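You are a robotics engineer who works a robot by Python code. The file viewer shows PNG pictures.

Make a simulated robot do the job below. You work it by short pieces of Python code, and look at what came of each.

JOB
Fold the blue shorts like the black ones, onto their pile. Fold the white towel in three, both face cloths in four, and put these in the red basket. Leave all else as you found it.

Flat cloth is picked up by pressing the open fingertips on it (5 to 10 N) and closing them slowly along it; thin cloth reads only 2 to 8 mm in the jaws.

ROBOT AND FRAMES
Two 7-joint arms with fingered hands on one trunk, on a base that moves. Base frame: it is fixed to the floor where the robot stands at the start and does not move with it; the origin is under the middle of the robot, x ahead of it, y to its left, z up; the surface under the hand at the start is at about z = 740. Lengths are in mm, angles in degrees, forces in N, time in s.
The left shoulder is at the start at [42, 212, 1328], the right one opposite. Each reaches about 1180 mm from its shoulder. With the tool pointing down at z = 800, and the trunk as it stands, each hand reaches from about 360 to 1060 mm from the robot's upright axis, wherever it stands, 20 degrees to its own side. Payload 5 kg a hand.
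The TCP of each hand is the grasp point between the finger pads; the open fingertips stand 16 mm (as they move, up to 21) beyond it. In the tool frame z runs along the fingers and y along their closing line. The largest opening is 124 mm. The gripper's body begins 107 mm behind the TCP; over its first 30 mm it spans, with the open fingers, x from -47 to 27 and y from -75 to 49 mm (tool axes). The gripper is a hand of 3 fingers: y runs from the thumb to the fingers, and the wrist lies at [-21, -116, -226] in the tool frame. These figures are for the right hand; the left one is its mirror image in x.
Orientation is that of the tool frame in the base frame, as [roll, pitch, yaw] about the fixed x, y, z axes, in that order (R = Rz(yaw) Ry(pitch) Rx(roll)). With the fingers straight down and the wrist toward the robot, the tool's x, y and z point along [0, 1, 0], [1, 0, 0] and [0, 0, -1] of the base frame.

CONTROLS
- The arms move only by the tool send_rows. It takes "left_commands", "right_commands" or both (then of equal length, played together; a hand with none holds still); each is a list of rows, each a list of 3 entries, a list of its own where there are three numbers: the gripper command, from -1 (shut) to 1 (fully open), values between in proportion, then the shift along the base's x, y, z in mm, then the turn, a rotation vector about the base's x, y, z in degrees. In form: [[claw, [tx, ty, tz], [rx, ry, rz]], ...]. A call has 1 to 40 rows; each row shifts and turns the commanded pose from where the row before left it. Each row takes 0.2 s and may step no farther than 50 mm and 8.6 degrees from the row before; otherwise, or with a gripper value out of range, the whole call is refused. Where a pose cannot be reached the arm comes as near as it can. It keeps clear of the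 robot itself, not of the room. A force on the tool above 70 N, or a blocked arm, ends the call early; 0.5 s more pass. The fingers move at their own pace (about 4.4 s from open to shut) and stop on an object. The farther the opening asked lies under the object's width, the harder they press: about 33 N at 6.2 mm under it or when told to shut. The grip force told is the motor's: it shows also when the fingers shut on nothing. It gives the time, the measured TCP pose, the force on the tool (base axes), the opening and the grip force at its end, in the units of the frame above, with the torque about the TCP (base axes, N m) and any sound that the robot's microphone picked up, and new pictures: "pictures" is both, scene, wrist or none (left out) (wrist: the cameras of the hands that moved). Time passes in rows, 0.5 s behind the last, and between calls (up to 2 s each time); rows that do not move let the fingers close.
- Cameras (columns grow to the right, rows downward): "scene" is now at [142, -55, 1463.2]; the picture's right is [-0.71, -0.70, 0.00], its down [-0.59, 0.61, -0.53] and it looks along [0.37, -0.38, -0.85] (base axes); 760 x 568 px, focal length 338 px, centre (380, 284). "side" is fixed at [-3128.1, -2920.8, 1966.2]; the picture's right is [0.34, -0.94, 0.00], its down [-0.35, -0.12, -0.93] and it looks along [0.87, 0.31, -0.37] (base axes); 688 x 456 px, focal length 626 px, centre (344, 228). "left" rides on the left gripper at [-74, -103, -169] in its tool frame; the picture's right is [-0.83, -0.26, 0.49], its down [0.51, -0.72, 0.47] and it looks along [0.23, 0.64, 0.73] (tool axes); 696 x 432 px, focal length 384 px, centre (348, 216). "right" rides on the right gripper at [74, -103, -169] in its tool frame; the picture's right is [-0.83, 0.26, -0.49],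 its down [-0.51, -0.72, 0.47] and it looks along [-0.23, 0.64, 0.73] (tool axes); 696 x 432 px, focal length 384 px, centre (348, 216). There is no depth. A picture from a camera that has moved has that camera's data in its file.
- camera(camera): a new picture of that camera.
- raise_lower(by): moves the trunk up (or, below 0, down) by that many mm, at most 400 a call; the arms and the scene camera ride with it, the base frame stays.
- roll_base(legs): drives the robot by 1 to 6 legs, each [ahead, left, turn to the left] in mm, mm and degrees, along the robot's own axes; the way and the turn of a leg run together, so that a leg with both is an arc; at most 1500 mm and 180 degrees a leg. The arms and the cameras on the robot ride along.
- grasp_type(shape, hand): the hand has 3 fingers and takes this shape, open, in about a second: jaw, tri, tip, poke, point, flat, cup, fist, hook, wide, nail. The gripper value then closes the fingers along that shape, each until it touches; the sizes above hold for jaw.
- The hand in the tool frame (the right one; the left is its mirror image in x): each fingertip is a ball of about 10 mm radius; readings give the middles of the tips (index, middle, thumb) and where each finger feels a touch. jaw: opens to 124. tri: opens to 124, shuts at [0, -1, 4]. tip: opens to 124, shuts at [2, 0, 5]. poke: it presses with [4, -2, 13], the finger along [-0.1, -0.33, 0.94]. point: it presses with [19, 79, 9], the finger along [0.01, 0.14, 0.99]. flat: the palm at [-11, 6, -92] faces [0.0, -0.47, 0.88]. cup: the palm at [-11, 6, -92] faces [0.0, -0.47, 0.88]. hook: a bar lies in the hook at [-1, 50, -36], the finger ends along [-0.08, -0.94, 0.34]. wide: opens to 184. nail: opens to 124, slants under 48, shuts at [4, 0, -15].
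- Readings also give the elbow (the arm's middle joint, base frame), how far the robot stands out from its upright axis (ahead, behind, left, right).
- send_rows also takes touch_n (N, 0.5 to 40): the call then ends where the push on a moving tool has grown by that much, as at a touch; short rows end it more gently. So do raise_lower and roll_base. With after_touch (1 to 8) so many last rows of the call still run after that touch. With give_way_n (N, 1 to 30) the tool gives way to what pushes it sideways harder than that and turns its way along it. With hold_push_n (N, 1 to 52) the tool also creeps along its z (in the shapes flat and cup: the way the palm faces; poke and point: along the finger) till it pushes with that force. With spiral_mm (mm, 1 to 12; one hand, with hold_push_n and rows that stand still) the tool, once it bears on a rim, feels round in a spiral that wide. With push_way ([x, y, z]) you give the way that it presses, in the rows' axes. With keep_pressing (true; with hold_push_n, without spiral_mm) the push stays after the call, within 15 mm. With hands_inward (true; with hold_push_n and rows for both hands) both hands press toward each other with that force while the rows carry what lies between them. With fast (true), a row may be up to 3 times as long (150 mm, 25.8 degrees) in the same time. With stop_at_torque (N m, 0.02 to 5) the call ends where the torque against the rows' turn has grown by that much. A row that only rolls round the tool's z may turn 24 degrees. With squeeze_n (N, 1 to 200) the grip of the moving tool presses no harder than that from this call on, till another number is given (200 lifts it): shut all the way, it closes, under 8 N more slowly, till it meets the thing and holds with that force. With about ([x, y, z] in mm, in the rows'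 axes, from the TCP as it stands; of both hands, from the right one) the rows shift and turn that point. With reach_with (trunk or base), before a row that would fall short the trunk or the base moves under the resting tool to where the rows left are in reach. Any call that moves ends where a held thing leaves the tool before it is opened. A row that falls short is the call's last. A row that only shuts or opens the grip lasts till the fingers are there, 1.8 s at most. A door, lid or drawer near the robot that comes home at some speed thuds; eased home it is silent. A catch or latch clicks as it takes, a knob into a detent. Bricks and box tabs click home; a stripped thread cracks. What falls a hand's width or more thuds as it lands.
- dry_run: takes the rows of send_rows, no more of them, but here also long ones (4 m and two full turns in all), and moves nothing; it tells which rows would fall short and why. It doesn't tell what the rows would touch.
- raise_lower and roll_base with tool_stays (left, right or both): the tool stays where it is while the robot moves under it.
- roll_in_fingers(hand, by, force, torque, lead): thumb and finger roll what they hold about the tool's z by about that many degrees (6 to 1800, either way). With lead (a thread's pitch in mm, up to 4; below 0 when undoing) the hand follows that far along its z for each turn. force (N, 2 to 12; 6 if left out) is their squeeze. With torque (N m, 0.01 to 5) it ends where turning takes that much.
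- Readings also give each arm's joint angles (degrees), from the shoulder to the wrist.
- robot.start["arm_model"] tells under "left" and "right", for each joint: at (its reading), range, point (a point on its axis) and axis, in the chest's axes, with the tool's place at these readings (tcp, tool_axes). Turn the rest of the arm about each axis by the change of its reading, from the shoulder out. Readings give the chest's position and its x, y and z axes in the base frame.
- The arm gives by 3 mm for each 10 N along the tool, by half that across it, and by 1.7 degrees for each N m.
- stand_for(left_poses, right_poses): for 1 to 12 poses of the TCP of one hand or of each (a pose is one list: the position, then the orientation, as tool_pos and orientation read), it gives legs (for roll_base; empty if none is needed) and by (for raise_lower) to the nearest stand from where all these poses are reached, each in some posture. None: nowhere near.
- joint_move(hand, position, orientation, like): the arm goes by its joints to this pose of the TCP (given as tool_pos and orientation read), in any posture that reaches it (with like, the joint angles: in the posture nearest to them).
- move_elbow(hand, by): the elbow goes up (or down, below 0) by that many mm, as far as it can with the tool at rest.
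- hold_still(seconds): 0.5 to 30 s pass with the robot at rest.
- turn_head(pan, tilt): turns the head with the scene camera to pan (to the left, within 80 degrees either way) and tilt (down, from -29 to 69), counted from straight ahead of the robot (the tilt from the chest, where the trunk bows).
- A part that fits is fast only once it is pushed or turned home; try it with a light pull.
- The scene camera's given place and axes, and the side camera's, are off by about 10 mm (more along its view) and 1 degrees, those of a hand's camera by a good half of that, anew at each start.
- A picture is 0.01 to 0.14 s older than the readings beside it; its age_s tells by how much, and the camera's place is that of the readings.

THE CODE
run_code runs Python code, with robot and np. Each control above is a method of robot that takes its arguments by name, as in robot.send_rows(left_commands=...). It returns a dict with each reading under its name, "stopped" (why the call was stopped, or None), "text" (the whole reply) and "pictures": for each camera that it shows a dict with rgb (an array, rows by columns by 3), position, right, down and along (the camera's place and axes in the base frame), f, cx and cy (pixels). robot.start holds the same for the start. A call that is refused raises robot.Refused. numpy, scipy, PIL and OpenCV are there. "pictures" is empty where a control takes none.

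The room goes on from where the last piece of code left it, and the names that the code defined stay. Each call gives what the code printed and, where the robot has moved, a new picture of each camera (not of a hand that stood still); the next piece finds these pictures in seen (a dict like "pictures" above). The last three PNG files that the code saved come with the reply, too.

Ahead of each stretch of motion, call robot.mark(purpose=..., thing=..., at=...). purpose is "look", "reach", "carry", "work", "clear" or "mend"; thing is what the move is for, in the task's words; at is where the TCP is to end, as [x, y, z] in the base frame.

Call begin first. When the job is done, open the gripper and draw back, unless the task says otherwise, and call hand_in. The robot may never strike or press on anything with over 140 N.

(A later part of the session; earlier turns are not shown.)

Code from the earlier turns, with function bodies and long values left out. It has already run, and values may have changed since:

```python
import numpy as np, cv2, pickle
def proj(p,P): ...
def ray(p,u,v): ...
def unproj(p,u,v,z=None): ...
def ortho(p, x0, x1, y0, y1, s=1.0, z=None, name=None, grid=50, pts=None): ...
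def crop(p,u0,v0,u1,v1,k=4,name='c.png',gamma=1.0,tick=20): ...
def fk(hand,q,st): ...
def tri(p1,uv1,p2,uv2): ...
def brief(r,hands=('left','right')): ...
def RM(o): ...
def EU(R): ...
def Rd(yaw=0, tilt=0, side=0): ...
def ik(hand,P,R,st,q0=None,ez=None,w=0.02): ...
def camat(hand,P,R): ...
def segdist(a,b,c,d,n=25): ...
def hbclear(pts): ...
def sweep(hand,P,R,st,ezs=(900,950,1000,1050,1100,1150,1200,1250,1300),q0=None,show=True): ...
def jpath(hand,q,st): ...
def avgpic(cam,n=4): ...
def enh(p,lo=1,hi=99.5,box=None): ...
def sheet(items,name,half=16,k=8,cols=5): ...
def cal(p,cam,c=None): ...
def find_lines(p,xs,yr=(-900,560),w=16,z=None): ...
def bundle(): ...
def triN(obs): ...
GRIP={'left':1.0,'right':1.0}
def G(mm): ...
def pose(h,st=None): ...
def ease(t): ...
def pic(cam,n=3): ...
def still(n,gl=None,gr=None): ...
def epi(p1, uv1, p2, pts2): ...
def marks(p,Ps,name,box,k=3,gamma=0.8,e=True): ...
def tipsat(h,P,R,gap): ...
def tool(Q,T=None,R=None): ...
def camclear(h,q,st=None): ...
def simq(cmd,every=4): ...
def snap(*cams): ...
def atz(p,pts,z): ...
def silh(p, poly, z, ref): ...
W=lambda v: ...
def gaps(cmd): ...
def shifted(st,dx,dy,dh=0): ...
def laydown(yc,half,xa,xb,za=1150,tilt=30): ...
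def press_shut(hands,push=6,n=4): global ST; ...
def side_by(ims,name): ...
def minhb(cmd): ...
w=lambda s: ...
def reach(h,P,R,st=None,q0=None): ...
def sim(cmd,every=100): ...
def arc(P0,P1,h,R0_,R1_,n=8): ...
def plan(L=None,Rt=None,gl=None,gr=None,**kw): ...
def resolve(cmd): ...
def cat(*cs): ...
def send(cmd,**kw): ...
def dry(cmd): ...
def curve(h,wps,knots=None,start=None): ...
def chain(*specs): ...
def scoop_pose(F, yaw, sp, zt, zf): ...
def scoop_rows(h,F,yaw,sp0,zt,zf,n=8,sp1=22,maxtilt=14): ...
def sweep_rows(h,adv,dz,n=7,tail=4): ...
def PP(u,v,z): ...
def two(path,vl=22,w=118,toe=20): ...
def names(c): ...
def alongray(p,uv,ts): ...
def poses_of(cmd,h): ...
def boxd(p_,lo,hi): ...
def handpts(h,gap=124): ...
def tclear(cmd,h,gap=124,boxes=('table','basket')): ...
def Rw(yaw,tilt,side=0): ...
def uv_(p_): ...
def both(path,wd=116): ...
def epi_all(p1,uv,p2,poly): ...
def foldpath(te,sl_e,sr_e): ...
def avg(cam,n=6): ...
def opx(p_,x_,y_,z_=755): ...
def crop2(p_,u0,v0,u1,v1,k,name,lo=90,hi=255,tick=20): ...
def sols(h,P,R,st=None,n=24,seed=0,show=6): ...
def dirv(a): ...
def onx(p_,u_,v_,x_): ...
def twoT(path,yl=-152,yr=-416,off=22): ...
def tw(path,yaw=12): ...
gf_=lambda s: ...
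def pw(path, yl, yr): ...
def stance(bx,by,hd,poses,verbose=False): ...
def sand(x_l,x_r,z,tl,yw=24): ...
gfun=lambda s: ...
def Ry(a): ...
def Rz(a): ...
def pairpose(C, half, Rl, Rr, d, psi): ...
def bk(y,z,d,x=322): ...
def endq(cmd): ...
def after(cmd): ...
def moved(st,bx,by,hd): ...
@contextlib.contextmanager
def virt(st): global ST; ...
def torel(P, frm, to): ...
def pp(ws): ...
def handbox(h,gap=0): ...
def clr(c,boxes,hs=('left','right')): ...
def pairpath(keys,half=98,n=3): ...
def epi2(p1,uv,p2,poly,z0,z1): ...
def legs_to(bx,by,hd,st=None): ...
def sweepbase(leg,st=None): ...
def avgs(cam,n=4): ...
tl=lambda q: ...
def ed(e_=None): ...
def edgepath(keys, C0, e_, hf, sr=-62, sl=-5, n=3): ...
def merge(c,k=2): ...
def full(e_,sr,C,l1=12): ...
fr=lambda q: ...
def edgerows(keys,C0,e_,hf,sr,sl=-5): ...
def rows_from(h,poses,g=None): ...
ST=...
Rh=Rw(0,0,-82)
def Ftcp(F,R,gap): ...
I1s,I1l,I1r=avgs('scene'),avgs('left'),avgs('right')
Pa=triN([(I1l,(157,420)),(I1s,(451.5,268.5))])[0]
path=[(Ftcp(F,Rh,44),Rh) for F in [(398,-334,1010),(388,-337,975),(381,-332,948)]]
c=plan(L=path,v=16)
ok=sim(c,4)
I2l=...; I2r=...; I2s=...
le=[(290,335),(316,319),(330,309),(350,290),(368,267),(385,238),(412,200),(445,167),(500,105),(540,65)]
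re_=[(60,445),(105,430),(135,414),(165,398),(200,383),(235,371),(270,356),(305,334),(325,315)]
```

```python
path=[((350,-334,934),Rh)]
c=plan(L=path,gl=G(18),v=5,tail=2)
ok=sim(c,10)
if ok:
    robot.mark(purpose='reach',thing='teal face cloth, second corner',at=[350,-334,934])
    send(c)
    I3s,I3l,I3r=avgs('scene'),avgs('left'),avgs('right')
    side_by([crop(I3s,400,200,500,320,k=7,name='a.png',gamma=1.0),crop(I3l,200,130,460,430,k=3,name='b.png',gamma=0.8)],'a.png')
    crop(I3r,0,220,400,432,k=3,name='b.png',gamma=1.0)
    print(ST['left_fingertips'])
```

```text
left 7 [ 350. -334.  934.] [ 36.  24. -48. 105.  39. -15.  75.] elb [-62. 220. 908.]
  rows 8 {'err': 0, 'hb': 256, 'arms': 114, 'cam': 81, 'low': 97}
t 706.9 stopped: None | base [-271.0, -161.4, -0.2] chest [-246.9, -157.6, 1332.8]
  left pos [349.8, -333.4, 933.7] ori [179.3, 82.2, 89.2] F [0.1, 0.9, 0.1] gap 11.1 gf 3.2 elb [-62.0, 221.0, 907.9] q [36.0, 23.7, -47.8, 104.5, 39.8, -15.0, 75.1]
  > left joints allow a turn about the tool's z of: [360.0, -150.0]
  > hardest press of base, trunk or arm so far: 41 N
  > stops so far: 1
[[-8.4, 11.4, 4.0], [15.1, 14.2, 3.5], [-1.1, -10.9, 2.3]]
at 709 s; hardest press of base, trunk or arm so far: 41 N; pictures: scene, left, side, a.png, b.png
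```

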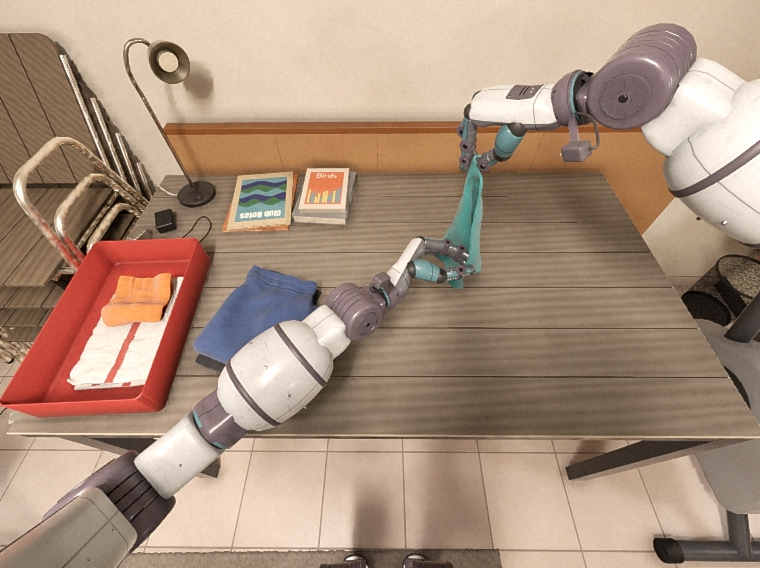

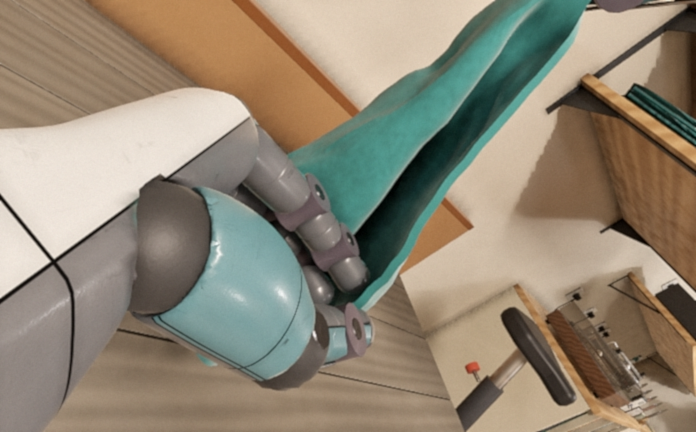

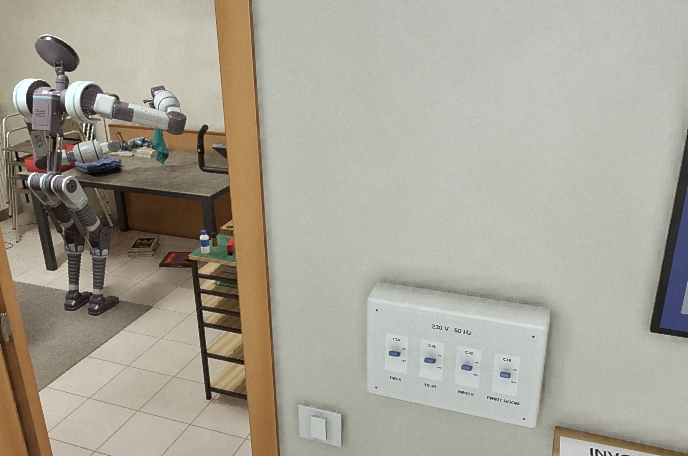

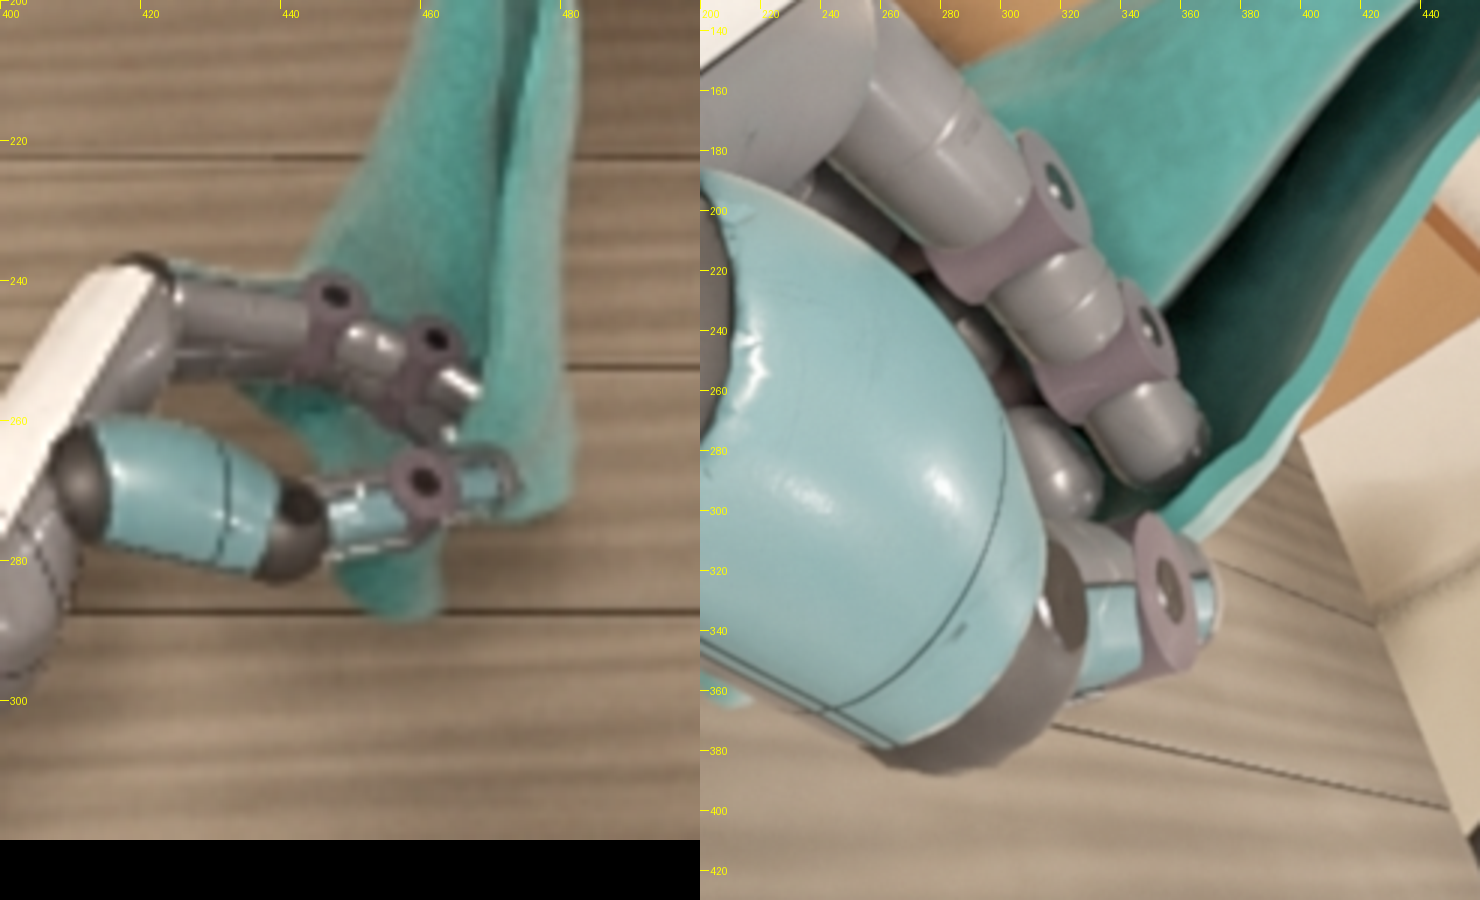

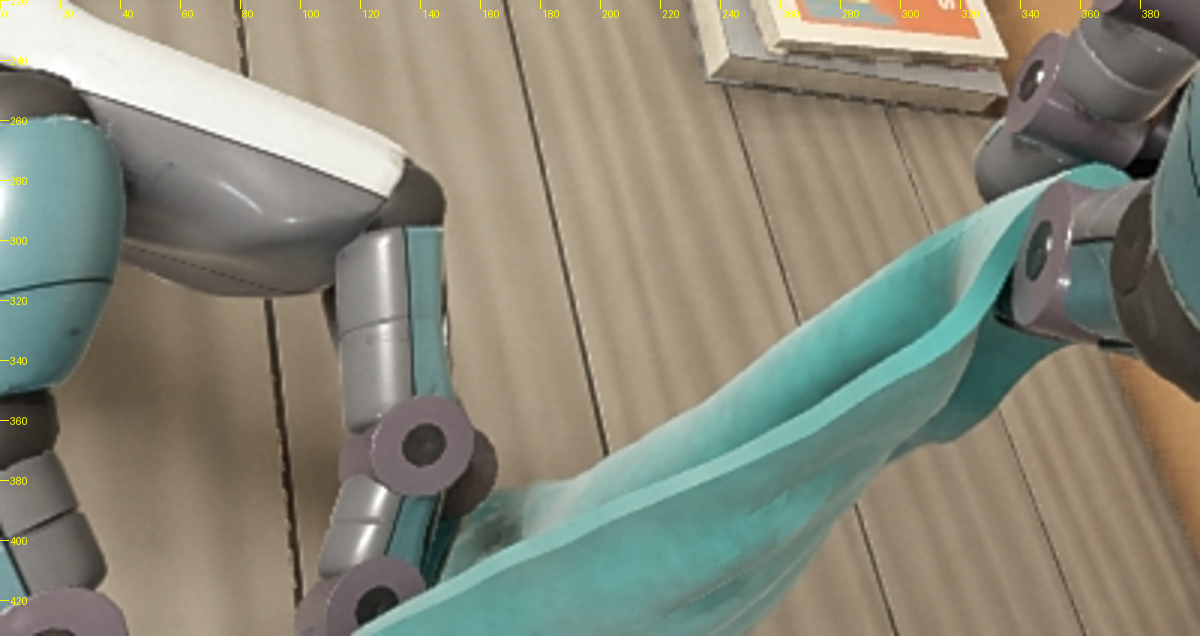

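```python
le=[(340,312),(355,299),(372,283),(385,272),(397,255),(410,232),(425,203),(450,168),(500,110)]
re_=[(60,465),(90,447),(120,430),(150,411),(180,397),(215,380),(250,366),(280,350),(305,334)]
for uv in [(467,262),(469,255),(470,245),(471,235),(472,222),(474,210)]:
    print(uv,epi2(I3s,uv,I3l,le,880,1130),epi2(I3s,uv,I3r,re_,880,1130))
for uv in le[1:7]:
    print(uv,epi2(I3l,uv,I3r,re_,880,1130))
P,R=pose('left');print([(P+R@np.array(t)).round() for t in ST['left_fingertips']])
print([proj(I3l,P+R@np.array(t))[0].round() for t in ST['left_fingertips']],[proj(I3s,P+R@np.array(t))[0].round() for t in ST['left_fingertips']])
print(ST['text'])
crop(I3s,445,240,490,290,k=18,name='a.png',gamma=1.0,tick=5)
crop(I3l,290,240,420,360,k=8,name='b.png',gamma=0.7,tick=10)
```

```text
(467, 262) ([342.0, -331.0, 944.0], np.float64(0.2)) ([341.0, -331.0, 946.0], np.float64(0.2))
(469, 255) ([346.0, -333.0, 961.0], np.float64(0.3)) ([343.0, -331.0, 964.0], np.float64(0.2))
(470, 245) ([355.0, -332.0, 980.0], np.float64(0.2)) ([352.0, -331.0, 984.0], np.float64(0.2))
(471, 235) ([366.0, -333.0, 996.0], np.float64(0.4)) ([359.0, -330.0, 1004.0], np.float64(0.1))
(472, 222) ([377.0, -331.0, 1020.0], np.float64(0.4)) ([372.0, -330.0, 1025.0], np.float64(0.3))
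(474, 210) ([384.0, -332.0, 1044.0], np.float64(0.1)) ([382.0, -331.0, 1046.0], np.float64(0.1))
(355, 299) ([342.0, -331.0, 944.0], np.float64(0.7))
(372, 283) ([344.0, -331.0, 956.0], np.float64(0.7))
(385, 272) ([345.0, -330.0, 964.0], np.float64(0.9))
(397, 255) ([349.0, -330.0, 974.0], np.float64(1.1))
(410, 232) ([357.0, -330.0, 985.0], np.float64(1.4))
(425, 203) ([364.0, -328.0, 999.0], np.float64(0.3))
[array([ 361., -339.,  941.]), array([ 364., -335.,  918.]), array([ 339., -336.,  934.])]
[array([351., 274.]), array([316., 289.]), array([349., 315.])] [array([469., 256.]), array([464., 262.]), array([469., 266.])]
time_s: 706.9
left_tool_pos: [349.8, -333.4, 933.7]
left_orientation: [179.3, 82.2, 89.2]
left_force: [0.1, 0.9, 0.1]
left_mean force: [0.08, 0.94, 0.1]
left_moment: [0.03, 0.02, -0.06]
left_finger_gap: 11.1
left_grasp_force: 3.2
left_shape: jaw
left_fingertips: [[-8.4, 11.4, 4.0], [15.1, 14.2, 3.5], [-1.1, -10.9, 2.3]]
left_joint angles: [36.0, 23.7, -47.8, 104.5, 39.8, -15.0, 75.1]
left_elbow: [-62.0, 221.0, 907.9]
right_tool_pos: [430.0, -320.2, 1115.1]
right_orientation: [163.5, 7.9, 138.9]
right_force: [-0.2, 0.2, -0.2]
right_mean force: [-0.04, 0.17, -0.32]
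right_moment: [-0.06, 0.01, -0.02]
right_finger_gap: 0.0
right_grasp_force: 33.1
right_shape: jaw
right_fingertips: [[9.9, 5.1, 6.1], [-14.8, 4.5, 3.7], [-1.1, -12.4, 3.6]]
right_joint angles: [72.2, 56.7, -49.3, 116.3, 69.5, -53.4, -0.7]
right_elbow: [14.9, -755.9, 1180.1]
left joints allow a turn about the tool's z of: [360.0, -150.0]
trunk travel left (down, up): [-512.0, 52.0]
robot x, y, heading: [-271.0, -161.4, -0.2]
stands out: [750.0, 260.0, 470.0, 690.0]
chest position: [-246.9, -157.6, 1332.8]
chest axes: [[0.9529, -0.0048, -0.3033], [0.005, 1.0, 0.0], [0.3033, -0.0015, 0.9529]]
head pan, tilt: [0.0, 54.0]
hardest press of base, trunk or arm so far: 41 N
stops so far: 1
at 709 s; hardest press of base, trunk or arm so far: 41 N; pictures: a.png, b.png
```

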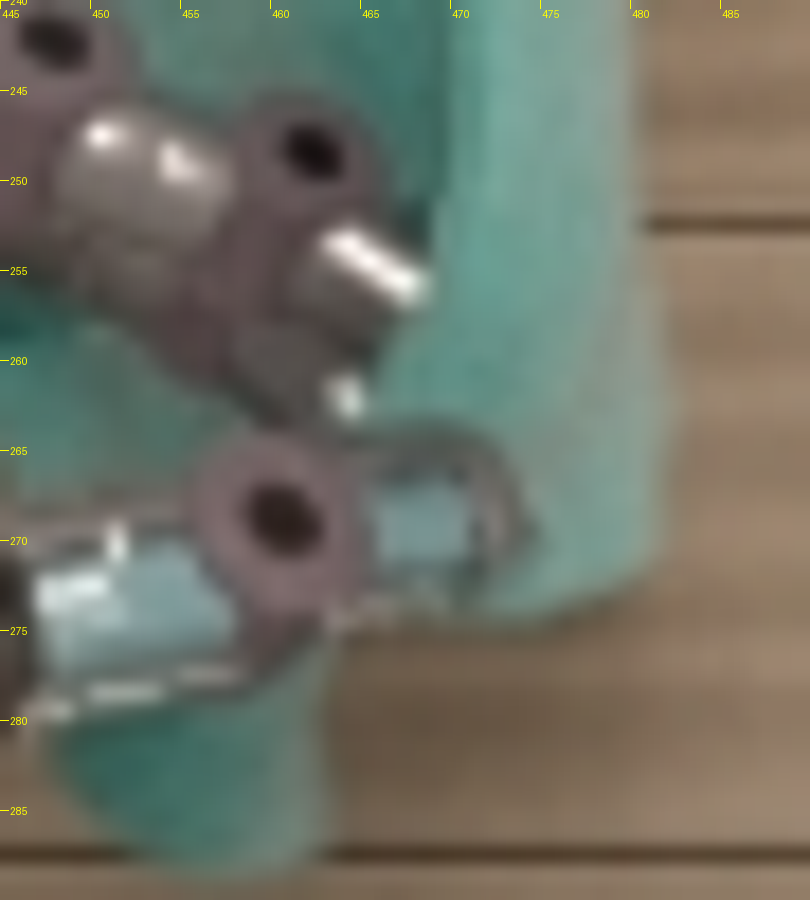

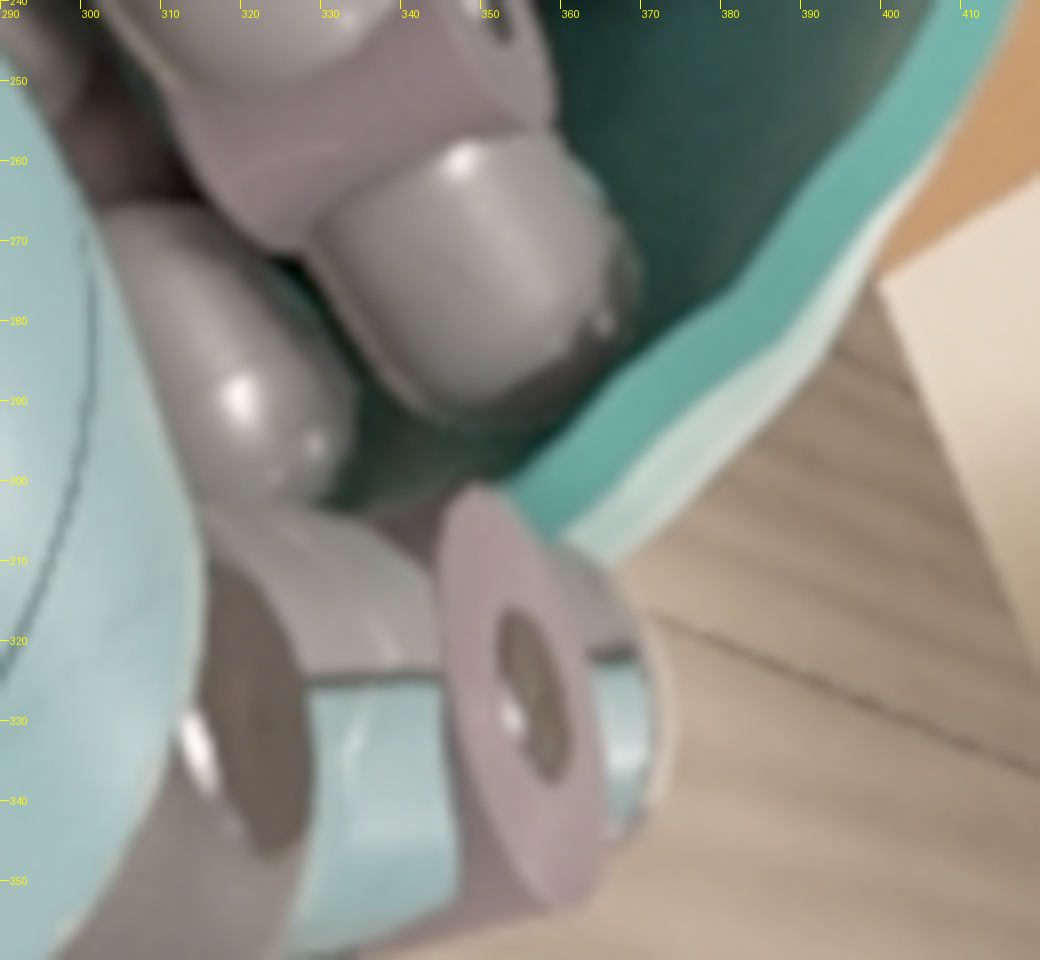

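```python
Pl,Rl_=pose('left');Pr,Rr_=pose('right')
piv=np.array([360,-338,0.])
Rt_=[];Lp=[]
for a,f in ((-11,.4),(-22,.75),(-33,1.0)):
    Z=Rz(a);Rt_.append((piv+Z@(Pr-piv),Z@Rr_))
    Lp.append((Pl+np.array([-11.5*min(1,f*2),-5*f,0]),Rh))
c=plan(L=Lp,Rt=Rt_,gl=G(26),v=12,w=4.5,tail=1)
print(Rt_[-1][0])
ok=sim(c,10)
if ok:
    robot.mark(purpose='reach',thing='teal face cloth, second corner',at=Lp[-1][0].round().tolist())
    send(c)
    I4s,I4l,I4r=avgs('scene'),avgs('left'),avgs('right')
    side_by([crop(I4s,420,200,520,320,k=7,name='a.png',gamma=1.0),crop(I4l,200,130,460,430,k=3,name='b.png',gamma=0.8)],'a.png')
    print(ST['left_fingertips'])
```

```text
[ 428.40151458 -361.19639634 1115.1       ]
   left 9 [ 338. -338.  934.] [ 34.  23. -47. 106.  38. -16.  75.] elb [-74. 214. 901.]
   right 9 [ 428. -361. 1115.] [ 69.  55. -47. 125.  37. -72.  39.] elb [  15. -748. 1161.]
   left 10 [ 338. -338.  934.] [ 34.  23. -47. 106.  38. -16.  75.] elb [-74. 214. 901.]
   right 10 [ 428. -361. 1115.] [ 69.  55. -47. 125.  37. -72.  39.] elb [  15. -748. 1161.]
  rows 11 {'err': 0, 'hb': 252, 'arms': 129, 'cam': 70, 'low': 94}
t 711.6 stopped: None | base [-271.0, -161.4, -0.2] chest [-246.7, -157.5, 1332.8]
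  left pos [338.1, -338.9, 933.9] ori [-178.7, 81.9, 91.2] F [0.3, 1.1, -0.1] gap 26.3 gf 0.1 elb [-74.0, 214.0, 901.0] q [34.2, 22.7, -46.6, 105.8, 38.1, -16.7, 75.1]
  right pos [428.0, -361.5, 1115.6] ori [163.5, 8.2, 105.6] F [0.1, 0.3, -0.1] gap 0.0 gf 32.8 elb [16.0, -747.0, 1159.9] q [68.9, 55.0, -47.2, 125.1, 37.1, -72.9, 38.9]
  > left joints allow a turn about the tool's z of: [360.0, -150.0]
  > right joints allow a turn about the tool's z of: [60.0, -220.0]
  > hardest press of base, trunk or arm so far: 41 N
  > stops so far: 1
[[-7.6, 23.7, 5.3], [14.7, 23.0, 4.9], [-0.4, -23.8, 2.5]]
at 713 s; hardest press of base, trunk or arm so far: 41 N; pictures: scene, right, left, side, b.png, a.png
```

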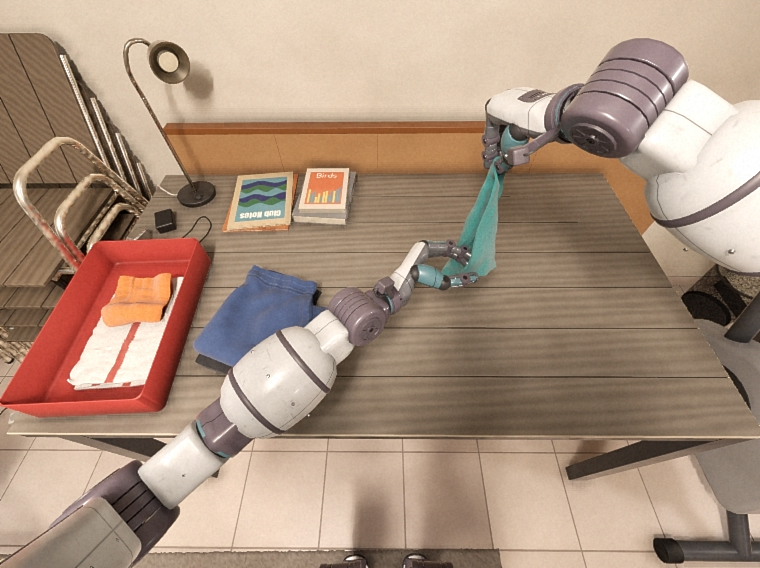

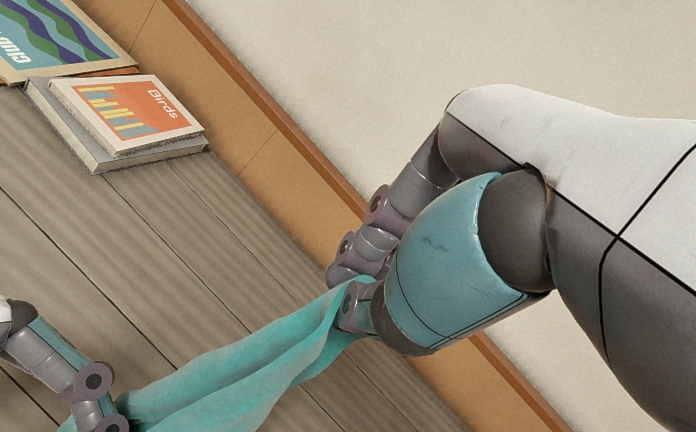

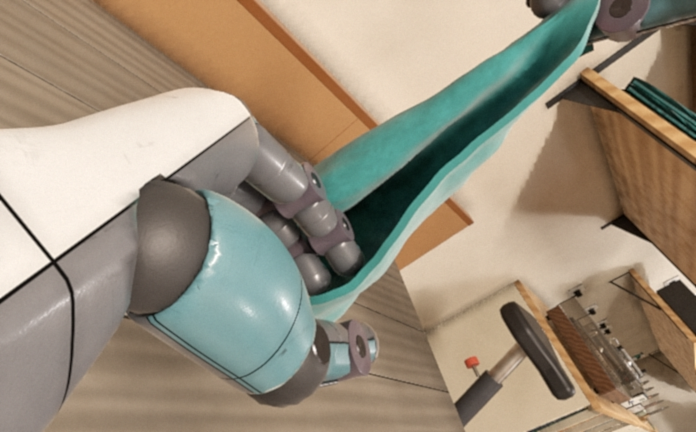

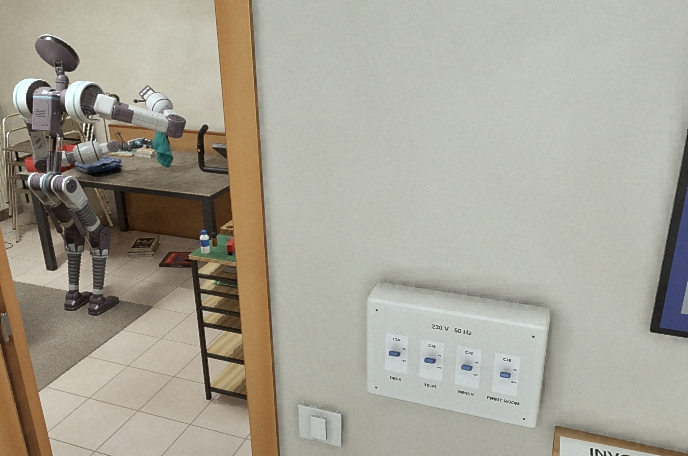

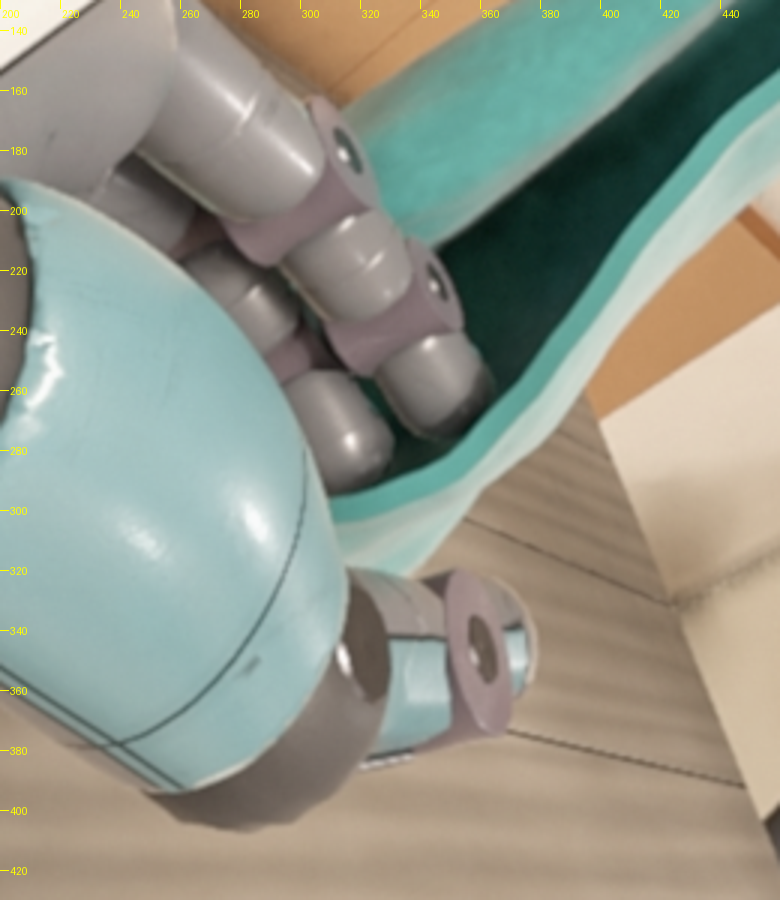

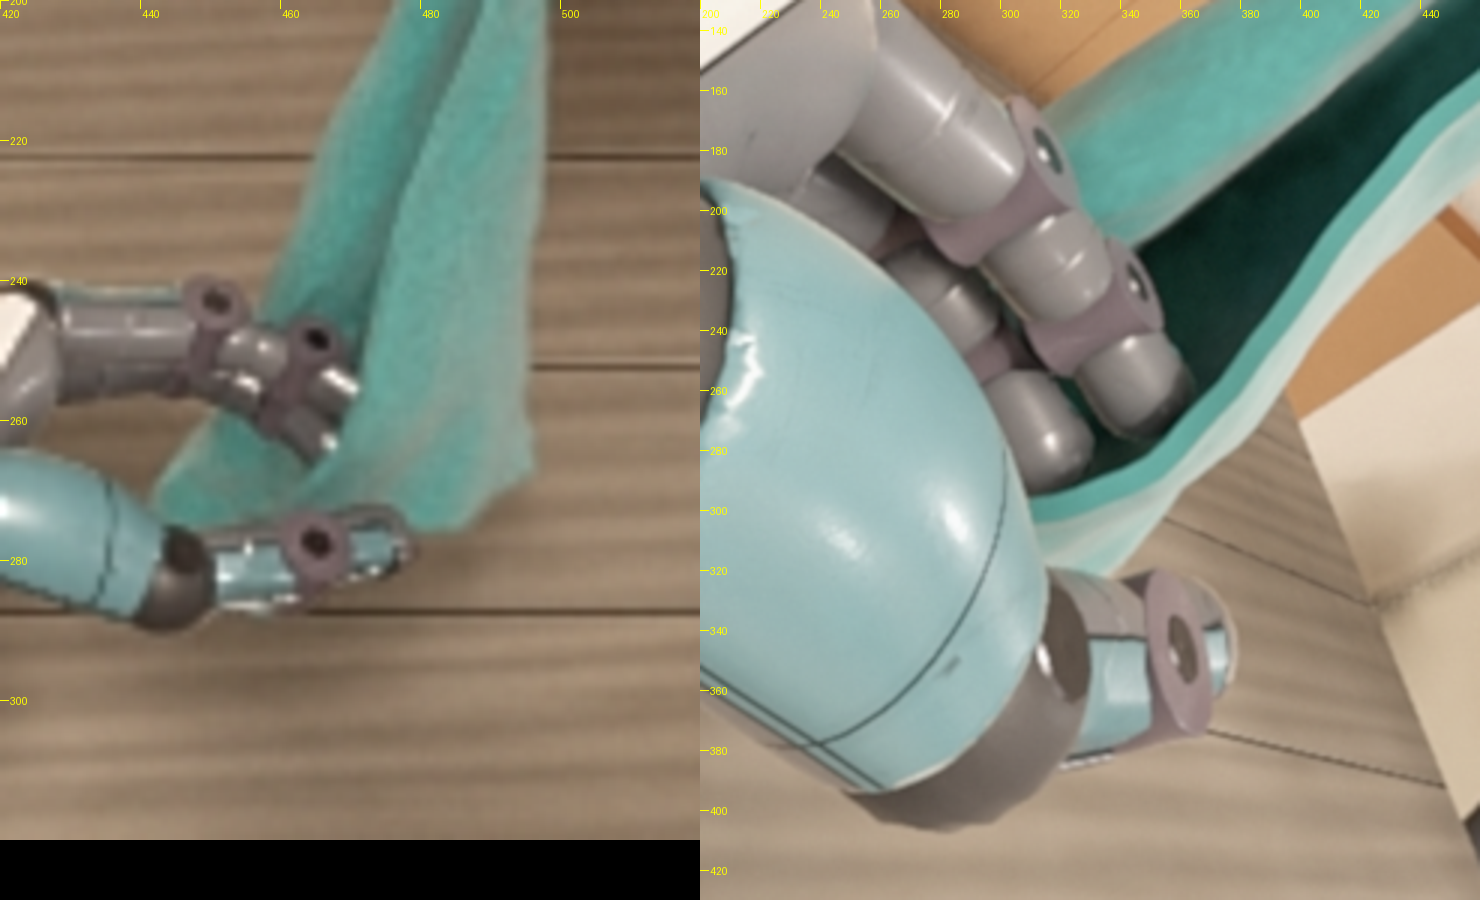

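```python
le=[(290,300),(311,299),(330,297),(350,287),(368,268),(385,246),(405,217),(440,173),(500,120)]
for uv in [(462,269),(465,267),(468,264),(470,259),(471.5,250),(473,242),(476,230)]:
    print(uv,epi2(I4s,uv,I4l,le,880,1130))
P,R=pose('left');print([(P+R@np.array(t)).round() for t in ST['left_fingertips']])
print(triN([(I4l,(346,260)),(I4s,(469,256))]),triN([(I4l,(315,278)),(I4s,(465,263))]),triN([(I4l,(358,342)),(I4s,(474,277))]))
crop(I4s,435,235,505,295,k=14,name='a.png',gamma=1.3,tick=5)
crop(I4l,270,230,420,370,k=7,name='b.png',gamma=0.9,tick=10)
```

```text
(462, 269) ([330.0, -320.0, 938.0], np.float64(0.0))
(465, 267) ([332.0, -326.0, 941.0], np.float64(0.1))
(468, 264) ([335.0, -332.0, 946.0], np.float64(0.2))
(470, 259) ([340.0, -334.0, 956.0], np.float64(0.3))
(471.5, 250) ([348.0, -335.0, 974.0], np.float64(0.1))
(473, 242) ([356.0, -336.0, 988.0], np.float64(0.2))
(476, 230) ([367.0, -339.0, 1010.0], np.float64(0.0))
[array([ 362., -345.,  941.]), array([ 361., -342.,  919.]), array([ 314., -341.,  934.])]
(array([ 356.4, -337.9,  944.8]), [[0.1, -2.0], [0.2, 0.5]]) (array([ 354.8, -333.2,  924.9]), [[0.2, -1.6], [0.1, 0.4]]) (array([ 312.1, -342. ,  934.4]), [[-0.1, 0.4], [-0.0, -0.1]])
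at 713 s; hardest press of base, trunk or arm so far: 41 N; pictures: a.png, b.png
```

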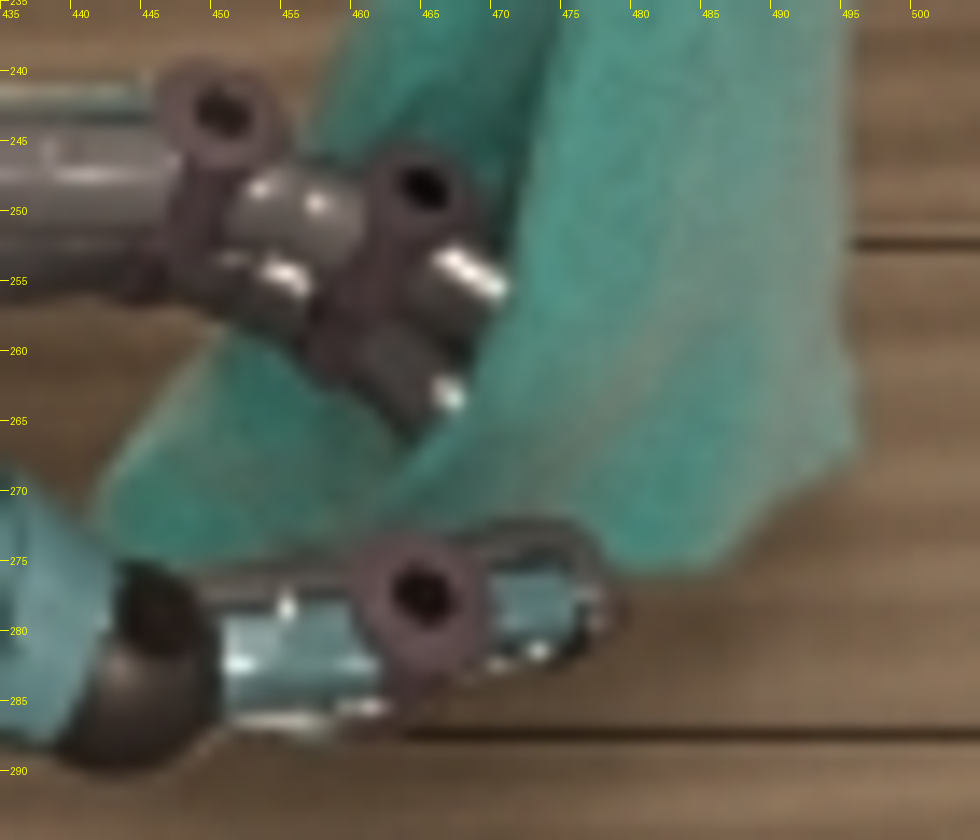

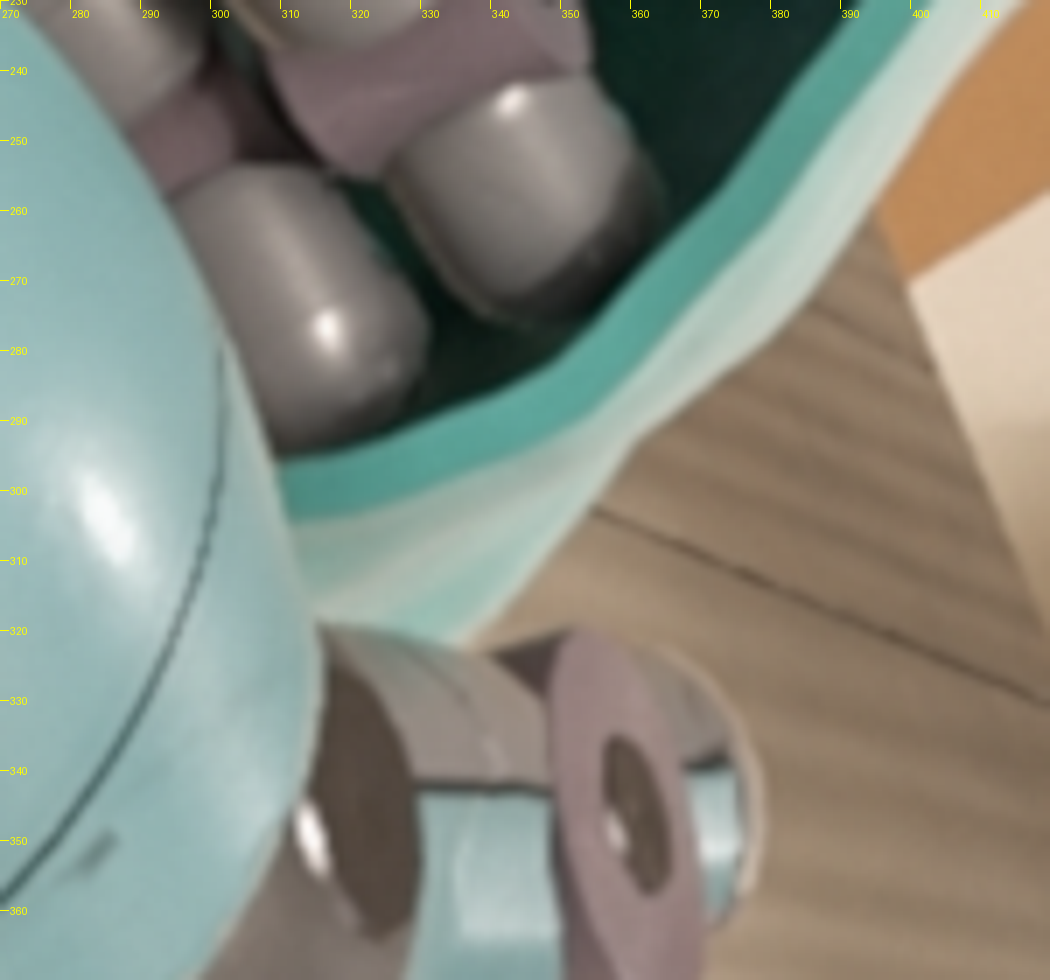

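```python
c=plan(L=[((339,-348,932),Rh)],v=4,tail=1)
robot.mark(purpose='reach',thing='teal face cloth, second corner',at=[339,-348,932])
send(c)
I5s,I5l,I5r=avgs('scene'),avgs('left'),avgs('right')
crop(I5s,440,235,510,295,k=14,name='a.png',gamma=1.3,tick=5)
crop(I5l,270,230,420,370,k=7,name='b.png',gamma=0.9,tick=10)
crop(I5r,0,300,300,432,k=4,name='c.png',gamma=1.0,tick=20)
```

```text
t 714.0 stopped: None | base [-271.0, -161.4, -0.2] chest [-246.9, -157.6, 1332.8]
  left pos [338.8, -347.3, 932.3] ori [-178.6, 81.8, 91.3] F [-0.1, 1.1, 0.0] gap 26.3 gf 0.1 elb [-73.0, 205.2, 897.9] q [34.2, 21.6, -46.7, 105.2, 37.5, -17.0, 74.9]
  > left joints allow a turn about the tool's z of: [360.0, -150.0]
  > hardest press of base, trunk or arm so far: 41 N
  > stops so far: 1
at 714 s; hardest press of base, trunk or arm so far: 41 N; pictures: scene, left, side, a.png, b.png, c.png
```

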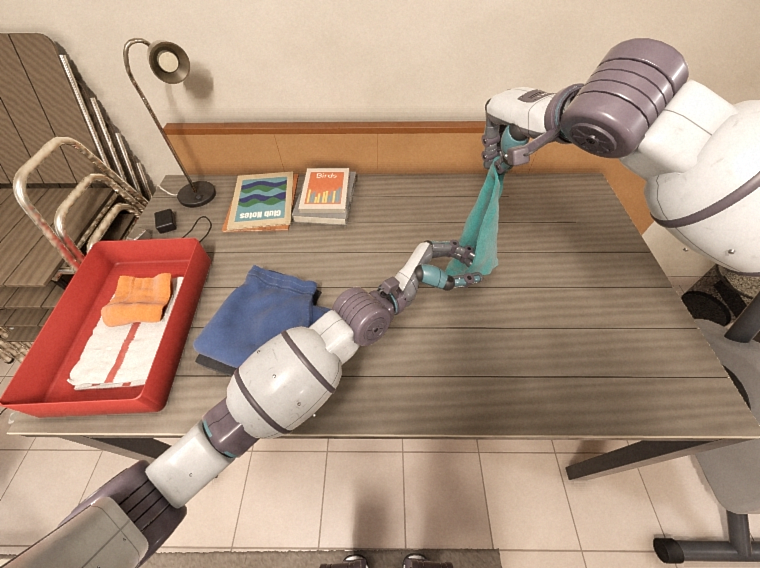

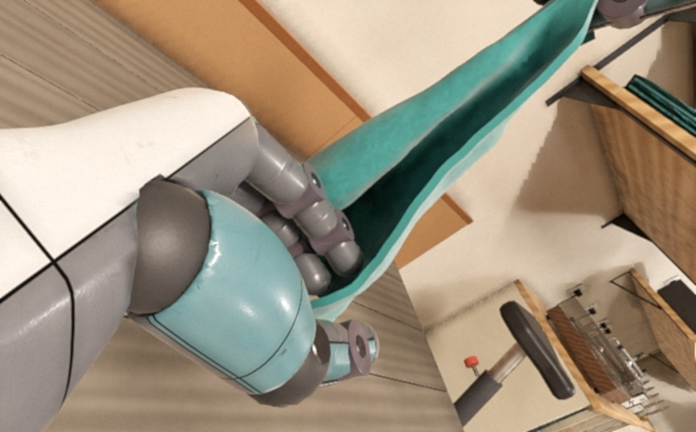

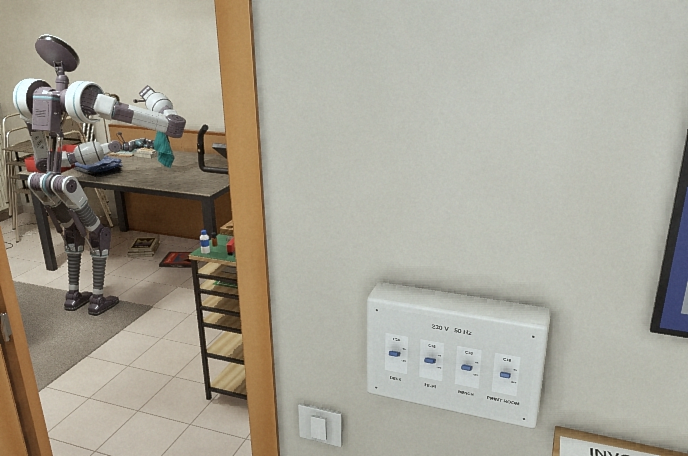

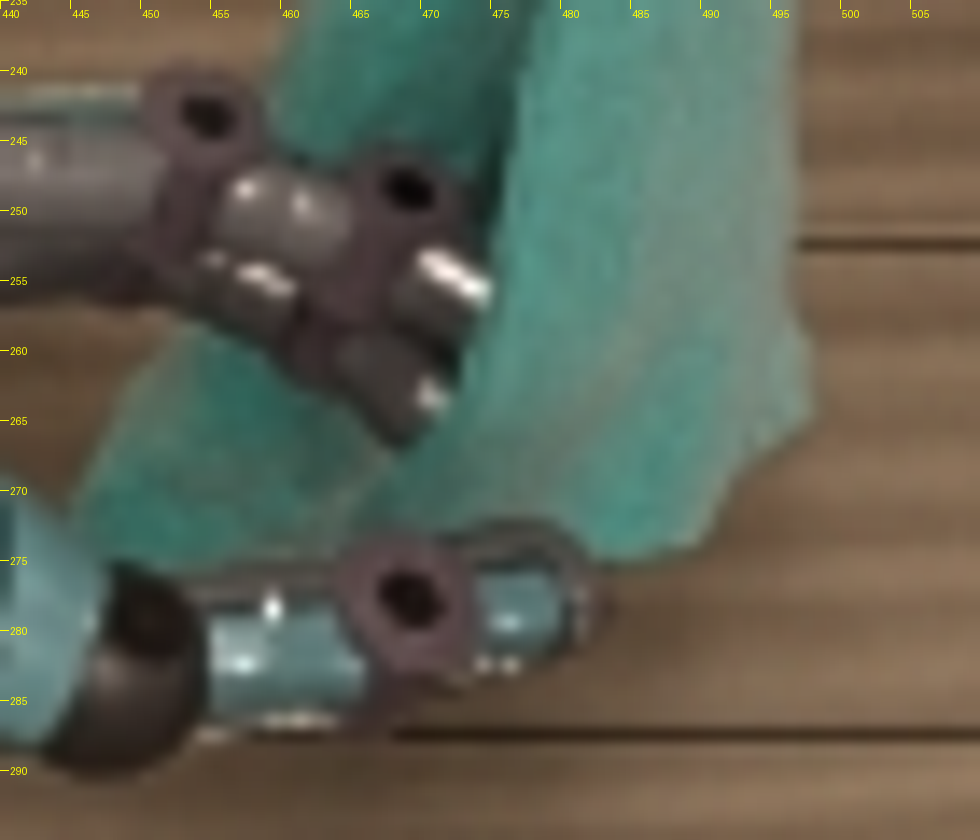

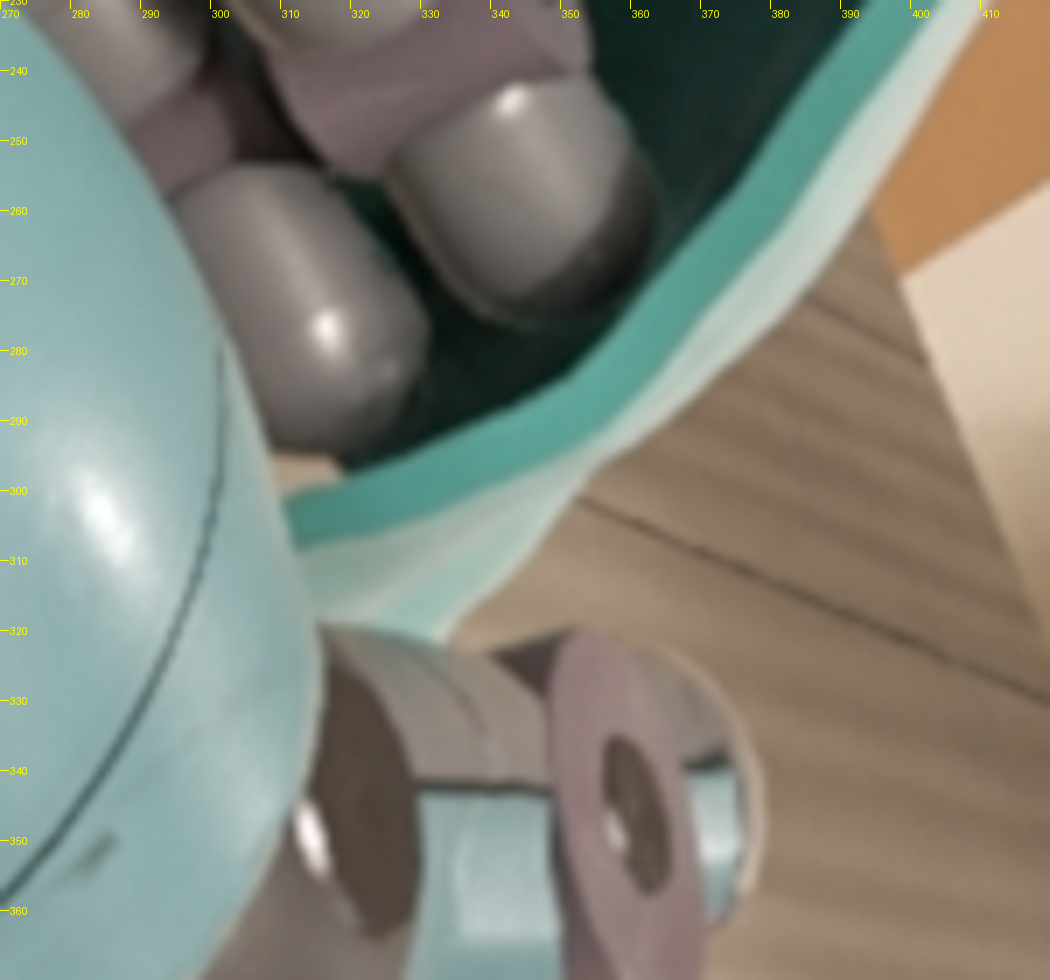

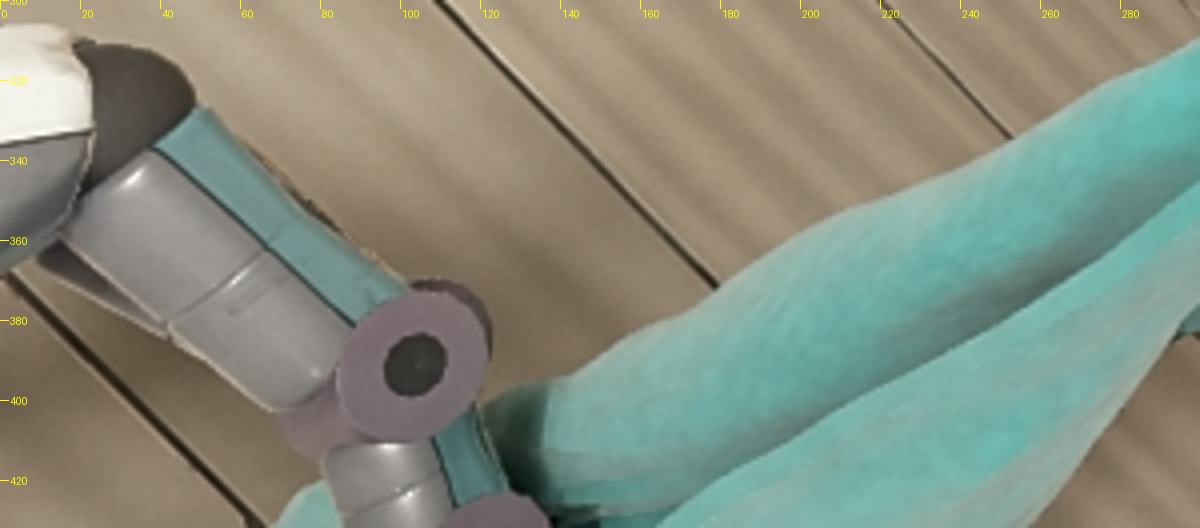

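```python
robot.mark(purpose='reach',thing='teal face cloth, second corner',at=[352,-349,932])
rows=[[G(g),[2.6,-0.3,0],[0,0,0]] for g in (21,16,11,5,0)]+[[-1,[0,0,0],[0,0,0]]]*3
send({'left_commands':rows})
print(ST['left_fingertips'],GRIP)
I6s,I6l=avgs('scene'),avgs('left')
crop(I6s,440,235,510,295,k=14,name='a.png',gamma=1.3,tick=5)
crop(I6l,270,230,420,370,k=7,name='b.png',gamma=0.9,tick=10)
```

```text
t 716.4 stopped: None | base [-271.0, -161.4, -0.2] chest [-246.9, -157.6, 1332.8]
  left pos [352.0, -348.8, 931.7] ori [-178.6, 81.8, 91.3] F [0.0, 1.1, 0.0] gap 0.0 gf 33.0 elb [-59.9, 203.8, 902.0] q [35.9, 21.5, -47.4, 103.4, 38.8, -16.3, 74.7]
  > left joints allow a turn about the tool's z of: [360.0, -150.0]
  > hardest press of base, trunk or arm so far: 41 N
  > stops so far: 1
[[-8.2, 5.3, 5.0], [15.5, 5.7, 5.2], [0.1, -15.0, 4.5]] {'left': -1, 'right': -1}
at 718 s; hardest press of base, trunk or arm so far: 41 N; pictures: scene, left, side, a.png, b.png
```

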